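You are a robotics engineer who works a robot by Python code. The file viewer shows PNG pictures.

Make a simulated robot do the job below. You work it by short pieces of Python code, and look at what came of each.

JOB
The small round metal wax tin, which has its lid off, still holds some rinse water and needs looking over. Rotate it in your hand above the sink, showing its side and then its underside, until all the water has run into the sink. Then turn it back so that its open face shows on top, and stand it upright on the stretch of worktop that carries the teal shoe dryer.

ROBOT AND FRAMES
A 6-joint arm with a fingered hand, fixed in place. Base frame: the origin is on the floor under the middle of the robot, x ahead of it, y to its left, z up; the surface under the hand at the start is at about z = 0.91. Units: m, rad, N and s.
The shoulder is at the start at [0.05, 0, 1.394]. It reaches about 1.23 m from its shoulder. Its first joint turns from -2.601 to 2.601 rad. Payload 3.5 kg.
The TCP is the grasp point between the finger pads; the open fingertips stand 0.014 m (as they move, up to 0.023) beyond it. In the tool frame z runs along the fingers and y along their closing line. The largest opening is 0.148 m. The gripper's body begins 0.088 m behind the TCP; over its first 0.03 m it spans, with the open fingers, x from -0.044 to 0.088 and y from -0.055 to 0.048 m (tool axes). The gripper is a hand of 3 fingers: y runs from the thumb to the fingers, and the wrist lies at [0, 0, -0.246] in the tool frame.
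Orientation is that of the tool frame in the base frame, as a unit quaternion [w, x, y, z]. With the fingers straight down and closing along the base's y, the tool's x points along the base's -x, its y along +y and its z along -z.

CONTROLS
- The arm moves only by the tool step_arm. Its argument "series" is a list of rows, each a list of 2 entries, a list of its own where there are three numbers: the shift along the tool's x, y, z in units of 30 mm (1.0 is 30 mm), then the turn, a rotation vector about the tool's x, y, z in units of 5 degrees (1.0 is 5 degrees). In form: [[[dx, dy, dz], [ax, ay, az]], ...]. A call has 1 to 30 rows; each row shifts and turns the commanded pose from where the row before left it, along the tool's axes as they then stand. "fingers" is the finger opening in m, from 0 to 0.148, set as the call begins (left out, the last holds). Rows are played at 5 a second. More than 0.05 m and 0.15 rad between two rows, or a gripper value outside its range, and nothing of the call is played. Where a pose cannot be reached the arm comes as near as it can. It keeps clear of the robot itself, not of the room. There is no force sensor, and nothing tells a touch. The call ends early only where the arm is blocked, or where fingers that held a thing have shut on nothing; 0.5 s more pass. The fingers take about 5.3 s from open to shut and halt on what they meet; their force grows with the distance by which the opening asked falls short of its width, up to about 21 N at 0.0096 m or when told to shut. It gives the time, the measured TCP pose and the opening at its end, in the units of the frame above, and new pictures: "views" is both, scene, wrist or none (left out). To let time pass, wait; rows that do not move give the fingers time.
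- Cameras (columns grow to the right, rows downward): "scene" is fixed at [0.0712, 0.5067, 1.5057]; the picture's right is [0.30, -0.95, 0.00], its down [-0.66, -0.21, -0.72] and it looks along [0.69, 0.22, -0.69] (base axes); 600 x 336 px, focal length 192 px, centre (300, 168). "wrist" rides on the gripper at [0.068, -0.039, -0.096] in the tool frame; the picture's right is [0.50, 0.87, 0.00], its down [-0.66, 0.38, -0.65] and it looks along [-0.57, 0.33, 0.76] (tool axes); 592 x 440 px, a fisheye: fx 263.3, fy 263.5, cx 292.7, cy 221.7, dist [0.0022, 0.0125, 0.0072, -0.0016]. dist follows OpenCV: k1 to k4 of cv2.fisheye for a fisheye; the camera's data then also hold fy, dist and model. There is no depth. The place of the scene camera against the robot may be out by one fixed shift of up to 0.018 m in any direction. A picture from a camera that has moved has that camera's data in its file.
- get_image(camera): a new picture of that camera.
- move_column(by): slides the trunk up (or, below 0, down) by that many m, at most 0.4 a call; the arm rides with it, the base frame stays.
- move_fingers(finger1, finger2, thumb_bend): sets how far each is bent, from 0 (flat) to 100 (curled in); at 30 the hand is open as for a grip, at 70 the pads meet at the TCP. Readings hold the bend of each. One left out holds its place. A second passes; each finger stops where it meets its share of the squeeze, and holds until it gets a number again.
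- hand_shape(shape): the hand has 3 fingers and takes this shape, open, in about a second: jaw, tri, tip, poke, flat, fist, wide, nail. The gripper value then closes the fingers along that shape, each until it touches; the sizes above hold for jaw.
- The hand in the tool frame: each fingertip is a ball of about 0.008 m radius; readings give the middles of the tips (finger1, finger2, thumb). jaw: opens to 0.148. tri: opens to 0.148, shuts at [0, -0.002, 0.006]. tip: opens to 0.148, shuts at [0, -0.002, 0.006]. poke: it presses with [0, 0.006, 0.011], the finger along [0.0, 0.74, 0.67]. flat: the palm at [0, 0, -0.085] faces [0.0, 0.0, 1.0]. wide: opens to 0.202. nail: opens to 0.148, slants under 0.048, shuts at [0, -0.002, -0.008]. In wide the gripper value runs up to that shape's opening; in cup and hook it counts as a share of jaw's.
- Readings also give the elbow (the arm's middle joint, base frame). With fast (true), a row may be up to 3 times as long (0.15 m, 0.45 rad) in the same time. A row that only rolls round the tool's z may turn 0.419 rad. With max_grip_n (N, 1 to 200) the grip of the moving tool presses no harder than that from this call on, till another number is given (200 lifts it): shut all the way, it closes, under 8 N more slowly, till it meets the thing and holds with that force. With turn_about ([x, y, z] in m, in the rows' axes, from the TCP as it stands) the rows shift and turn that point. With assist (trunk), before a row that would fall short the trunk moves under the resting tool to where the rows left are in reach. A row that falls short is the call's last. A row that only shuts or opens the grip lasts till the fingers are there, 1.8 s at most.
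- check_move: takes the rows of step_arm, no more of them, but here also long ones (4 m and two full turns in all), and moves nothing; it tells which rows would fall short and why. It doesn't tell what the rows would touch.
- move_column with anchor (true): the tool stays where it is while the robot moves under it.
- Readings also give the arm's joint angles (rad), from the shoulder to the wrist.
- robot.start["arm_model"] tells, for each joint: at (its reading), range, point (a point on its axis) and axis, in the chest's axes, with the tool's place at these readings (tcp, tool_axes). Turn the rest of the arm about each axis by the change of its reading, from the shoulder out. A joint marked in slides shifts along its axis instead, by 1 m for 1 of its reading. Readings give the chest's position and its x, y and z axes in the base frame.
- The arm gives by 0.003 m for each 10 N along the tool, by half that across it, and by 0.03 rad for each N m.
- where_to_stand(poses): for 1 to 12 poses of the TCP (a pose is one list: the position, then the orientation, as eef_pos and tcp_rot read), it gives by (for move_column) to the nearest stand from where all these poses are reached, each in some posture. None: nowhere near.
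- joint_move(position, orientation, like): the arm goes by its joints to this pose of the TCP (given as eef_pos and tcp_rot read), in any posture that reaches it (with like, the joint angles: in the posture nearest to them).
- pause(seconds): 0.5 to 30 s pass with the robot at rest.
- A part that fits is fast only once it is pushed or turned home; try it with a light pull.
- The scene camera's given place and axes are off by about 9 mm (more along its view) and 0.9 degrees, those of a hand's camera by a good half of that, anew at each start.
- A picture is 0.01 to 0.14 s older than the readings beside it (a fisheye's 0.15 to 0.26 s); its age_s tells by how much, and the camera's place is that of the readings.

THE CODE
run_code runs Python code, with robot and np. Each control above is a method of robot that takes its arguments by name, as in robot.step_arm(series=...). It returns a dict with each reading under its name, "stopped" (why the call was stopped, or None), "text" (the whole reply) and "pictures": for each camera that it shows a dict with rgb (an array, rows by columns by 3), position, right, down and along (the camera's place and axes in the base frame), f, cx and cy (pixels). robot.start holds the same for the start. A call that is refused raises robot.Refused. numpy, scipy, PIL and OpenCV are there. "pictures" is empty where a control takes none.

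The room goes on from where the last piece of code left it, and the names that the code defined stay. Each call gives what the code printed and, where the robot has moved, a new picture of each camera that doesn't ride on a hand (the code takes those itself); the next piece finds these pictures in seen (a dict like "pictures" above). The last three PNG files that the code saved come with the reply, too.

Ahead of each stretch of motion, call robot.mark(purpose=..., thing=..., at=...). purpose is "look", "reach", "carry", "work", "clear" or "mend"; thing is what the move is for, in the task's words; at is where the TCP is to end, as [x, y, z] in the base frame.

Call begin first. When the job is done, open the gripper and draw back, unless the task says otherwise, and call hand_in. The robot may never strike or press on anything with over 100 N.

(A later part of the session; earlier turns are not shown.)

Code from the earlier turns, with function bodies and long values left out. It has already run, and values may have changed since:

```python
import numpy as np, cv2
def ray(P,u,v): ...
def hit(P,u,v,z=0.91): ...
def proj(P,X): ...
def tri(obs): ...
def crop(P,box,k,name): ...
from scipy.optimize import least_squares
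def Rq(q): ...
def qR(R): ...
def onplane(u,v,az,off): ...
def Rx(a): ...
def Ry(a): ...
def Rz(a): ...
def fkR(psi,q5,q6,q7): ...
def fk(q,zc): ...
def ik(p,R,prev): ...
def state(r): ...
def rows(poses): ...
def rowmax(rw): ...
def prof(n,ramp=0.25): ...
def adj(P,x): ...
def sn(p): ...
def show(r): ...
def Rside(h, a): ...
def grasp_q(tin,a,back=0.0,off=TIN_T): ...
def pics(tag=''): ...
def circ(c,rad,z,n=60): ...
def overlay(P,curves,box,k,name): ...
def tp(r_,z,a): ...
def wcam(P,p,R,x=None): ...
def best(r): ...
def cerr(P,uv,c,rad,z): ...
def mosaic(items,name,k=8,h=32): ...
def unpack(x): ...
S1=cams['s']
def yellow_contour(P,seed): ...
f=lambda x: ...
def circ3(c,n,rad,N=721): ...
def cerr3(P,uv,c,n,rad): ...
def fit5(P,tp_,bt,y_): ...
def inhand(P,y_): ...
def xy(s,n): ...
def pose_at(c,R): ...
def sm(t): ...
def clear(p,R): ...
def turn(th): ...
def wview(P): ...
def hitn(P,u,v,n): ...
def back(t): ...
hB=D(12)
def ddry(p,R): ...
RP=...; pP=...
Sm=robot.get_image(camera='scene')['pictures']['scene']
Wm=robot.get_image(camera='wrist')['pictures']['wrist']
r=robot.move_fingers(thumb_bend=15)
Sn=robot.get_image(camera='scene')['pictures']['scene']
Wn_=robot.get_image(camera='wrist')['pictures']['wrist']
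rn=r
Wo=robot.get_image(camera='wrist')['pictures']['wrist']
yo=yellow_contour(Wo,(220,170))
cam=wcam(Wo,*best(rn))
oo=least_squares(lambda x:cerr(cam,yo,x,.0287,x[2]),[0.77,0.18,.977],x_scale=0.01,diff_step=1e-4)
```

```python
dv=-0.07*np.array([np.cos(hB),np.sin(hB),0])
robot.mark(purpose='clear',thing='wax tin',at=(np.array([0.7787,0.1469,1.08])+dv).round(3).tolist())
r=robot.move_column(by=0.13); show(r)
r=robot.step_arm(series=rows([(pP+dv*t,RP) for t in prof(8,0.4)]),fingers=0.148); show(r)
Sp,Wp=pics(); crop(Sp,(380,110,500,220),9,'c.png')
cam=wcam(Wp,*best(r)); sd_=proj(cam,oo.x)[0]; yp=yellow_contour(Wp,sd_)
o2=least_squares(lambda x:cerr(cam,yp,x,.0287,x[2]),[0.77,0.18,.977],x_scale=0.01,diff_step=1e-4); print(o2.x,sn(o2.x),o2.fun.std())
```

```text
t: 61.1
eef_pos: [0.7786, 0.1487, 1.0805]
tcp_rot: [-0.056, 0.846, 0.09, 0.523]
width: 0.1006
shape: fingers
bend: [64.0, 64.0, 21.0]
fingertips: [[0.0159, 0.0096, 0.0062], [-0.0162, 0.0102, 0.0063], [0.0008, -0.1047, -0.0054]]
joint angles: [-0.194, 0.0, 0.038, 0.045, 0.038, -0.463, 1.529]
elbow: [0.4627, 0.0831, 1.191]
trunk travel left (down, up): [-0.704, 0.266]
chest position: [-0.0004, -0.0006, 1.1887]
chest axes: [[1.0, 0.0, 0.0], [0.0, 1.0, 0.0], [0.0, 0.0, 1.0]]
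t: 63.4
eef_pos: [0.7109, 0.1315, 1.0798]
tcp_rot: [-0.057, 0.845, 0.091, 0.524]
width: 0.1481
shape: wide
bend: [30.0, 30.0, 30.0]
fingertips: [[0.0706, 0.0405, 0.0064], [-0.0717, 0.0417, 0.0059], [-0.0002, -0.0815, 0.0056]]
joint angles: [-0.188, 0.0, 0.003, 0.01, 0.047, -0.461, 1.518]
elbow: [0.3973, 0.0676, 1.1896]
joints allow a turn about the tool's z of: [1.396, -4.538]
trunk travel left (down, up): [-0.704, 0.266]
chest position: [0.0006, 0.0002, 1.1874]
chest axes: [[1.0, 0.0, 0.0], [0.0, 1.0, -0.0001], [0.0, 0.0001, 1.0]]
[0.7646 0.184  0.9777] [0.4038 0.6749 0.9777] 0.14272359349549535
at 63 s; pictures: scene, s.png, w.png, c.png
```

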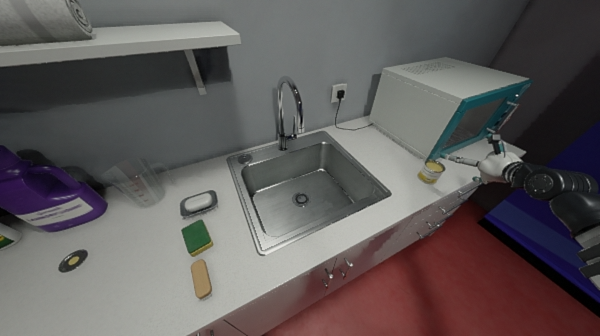

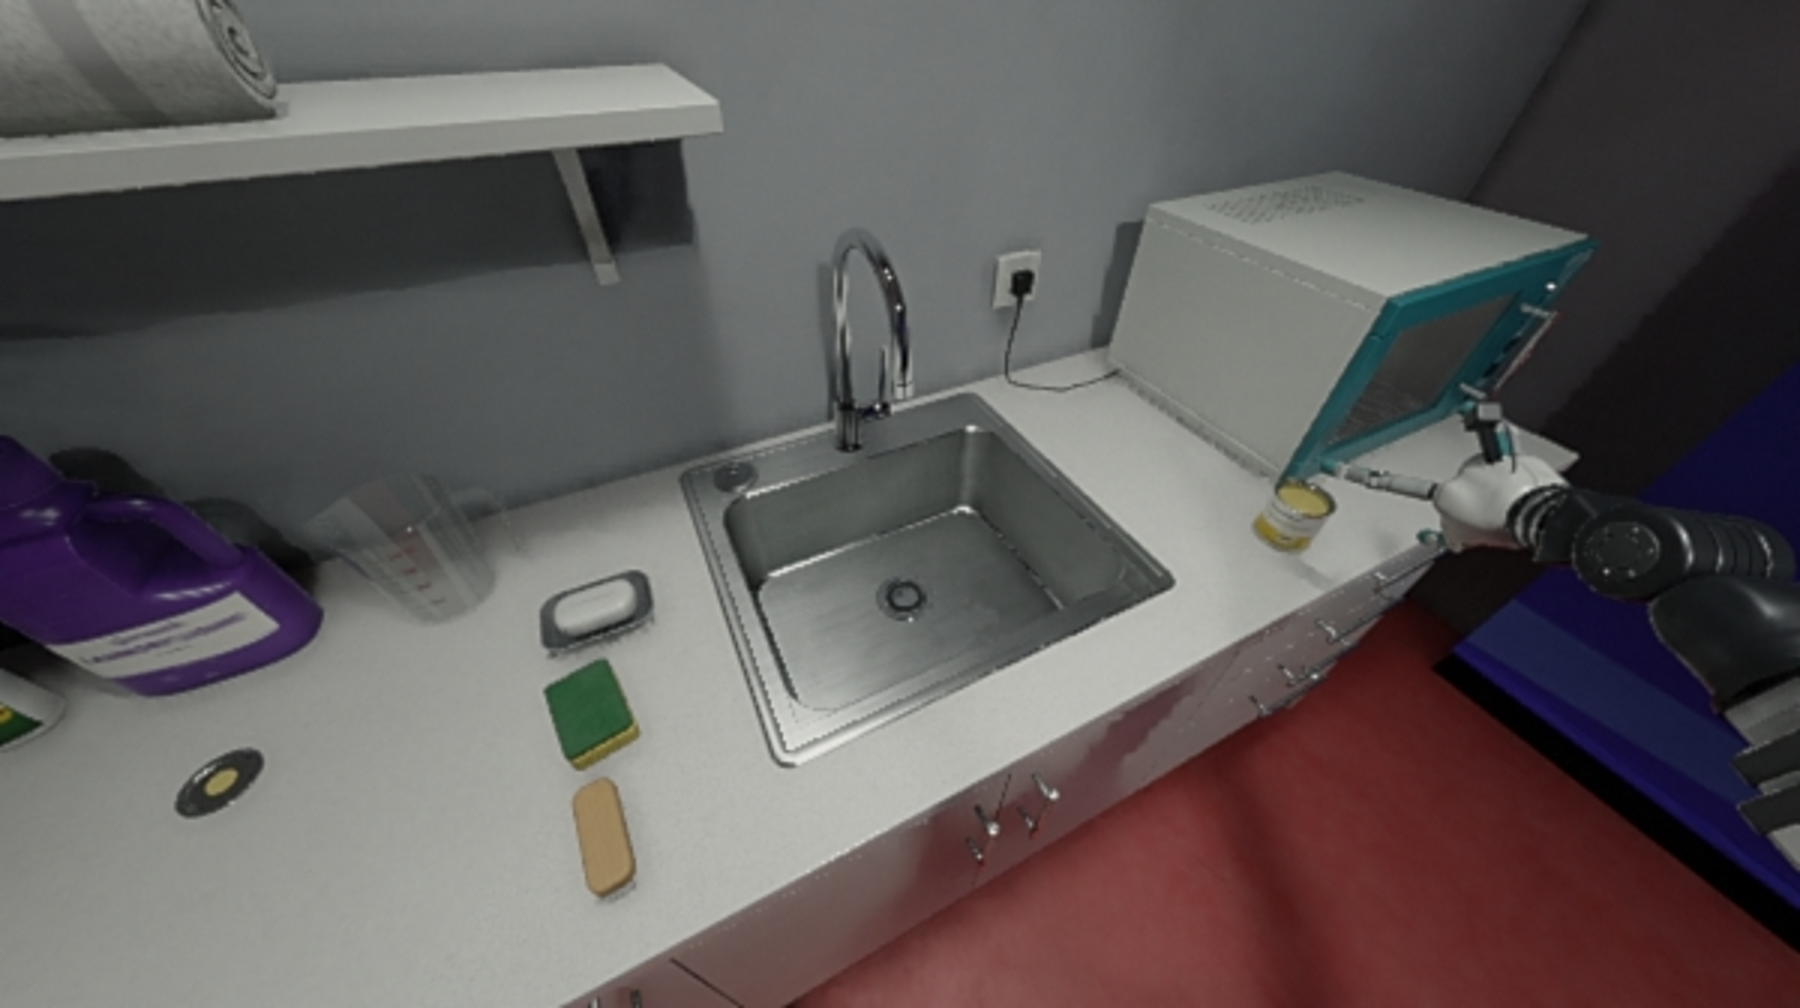

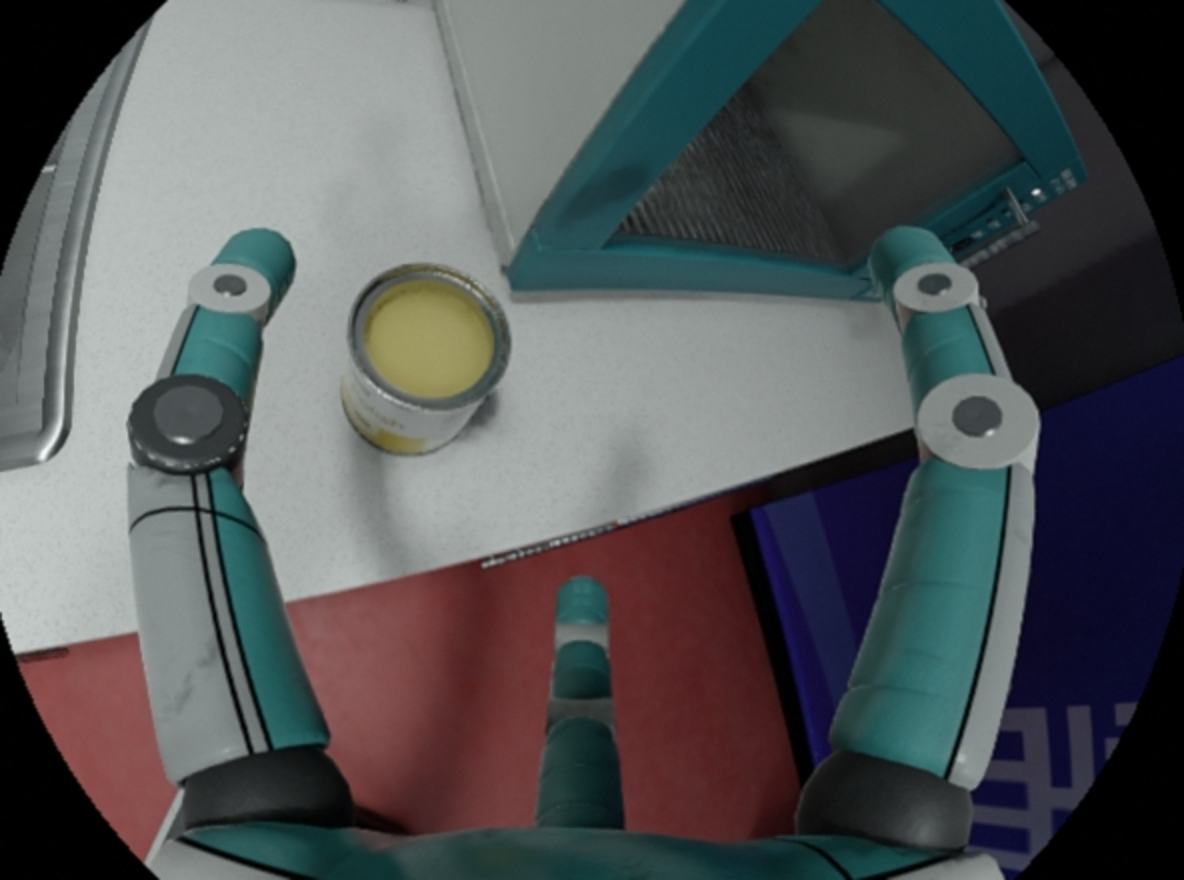

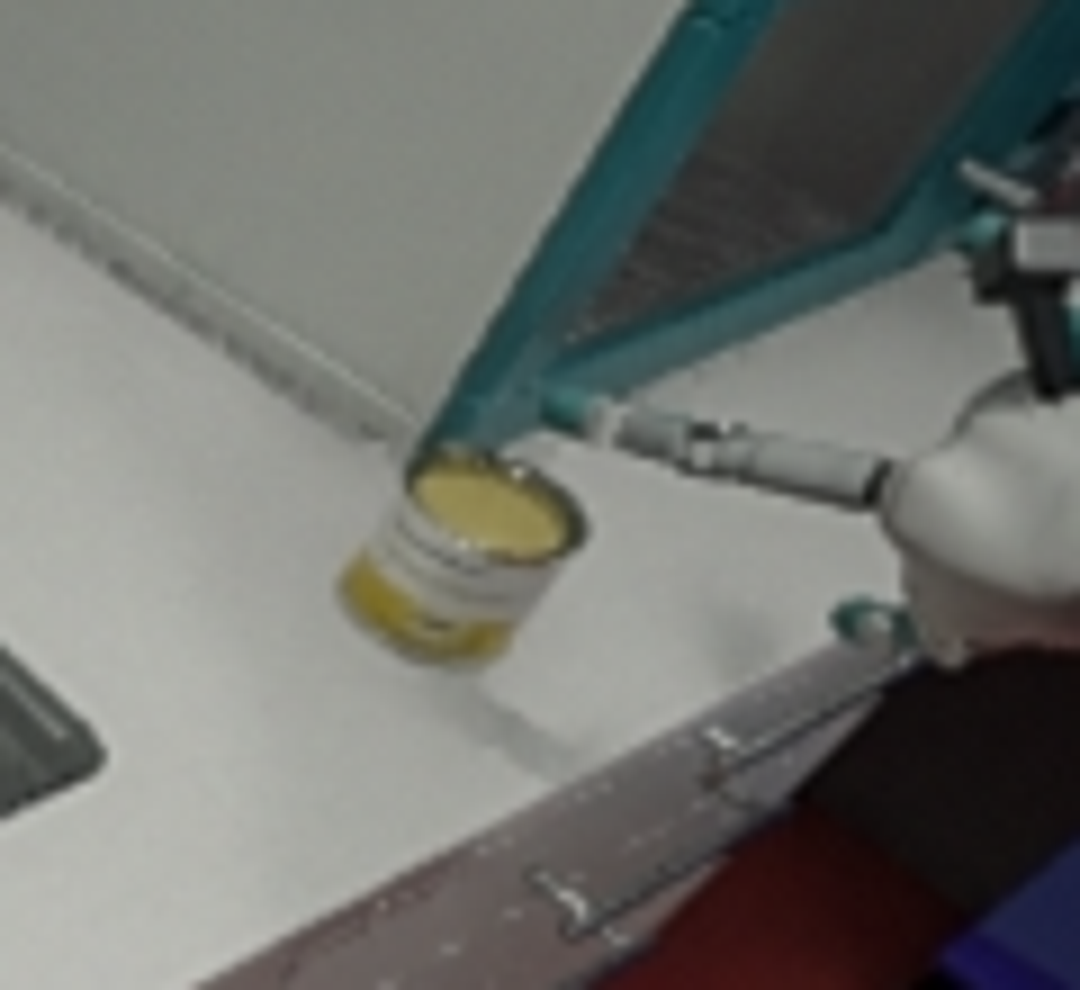

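Request:
hand_in()

```text
Handed in.
```

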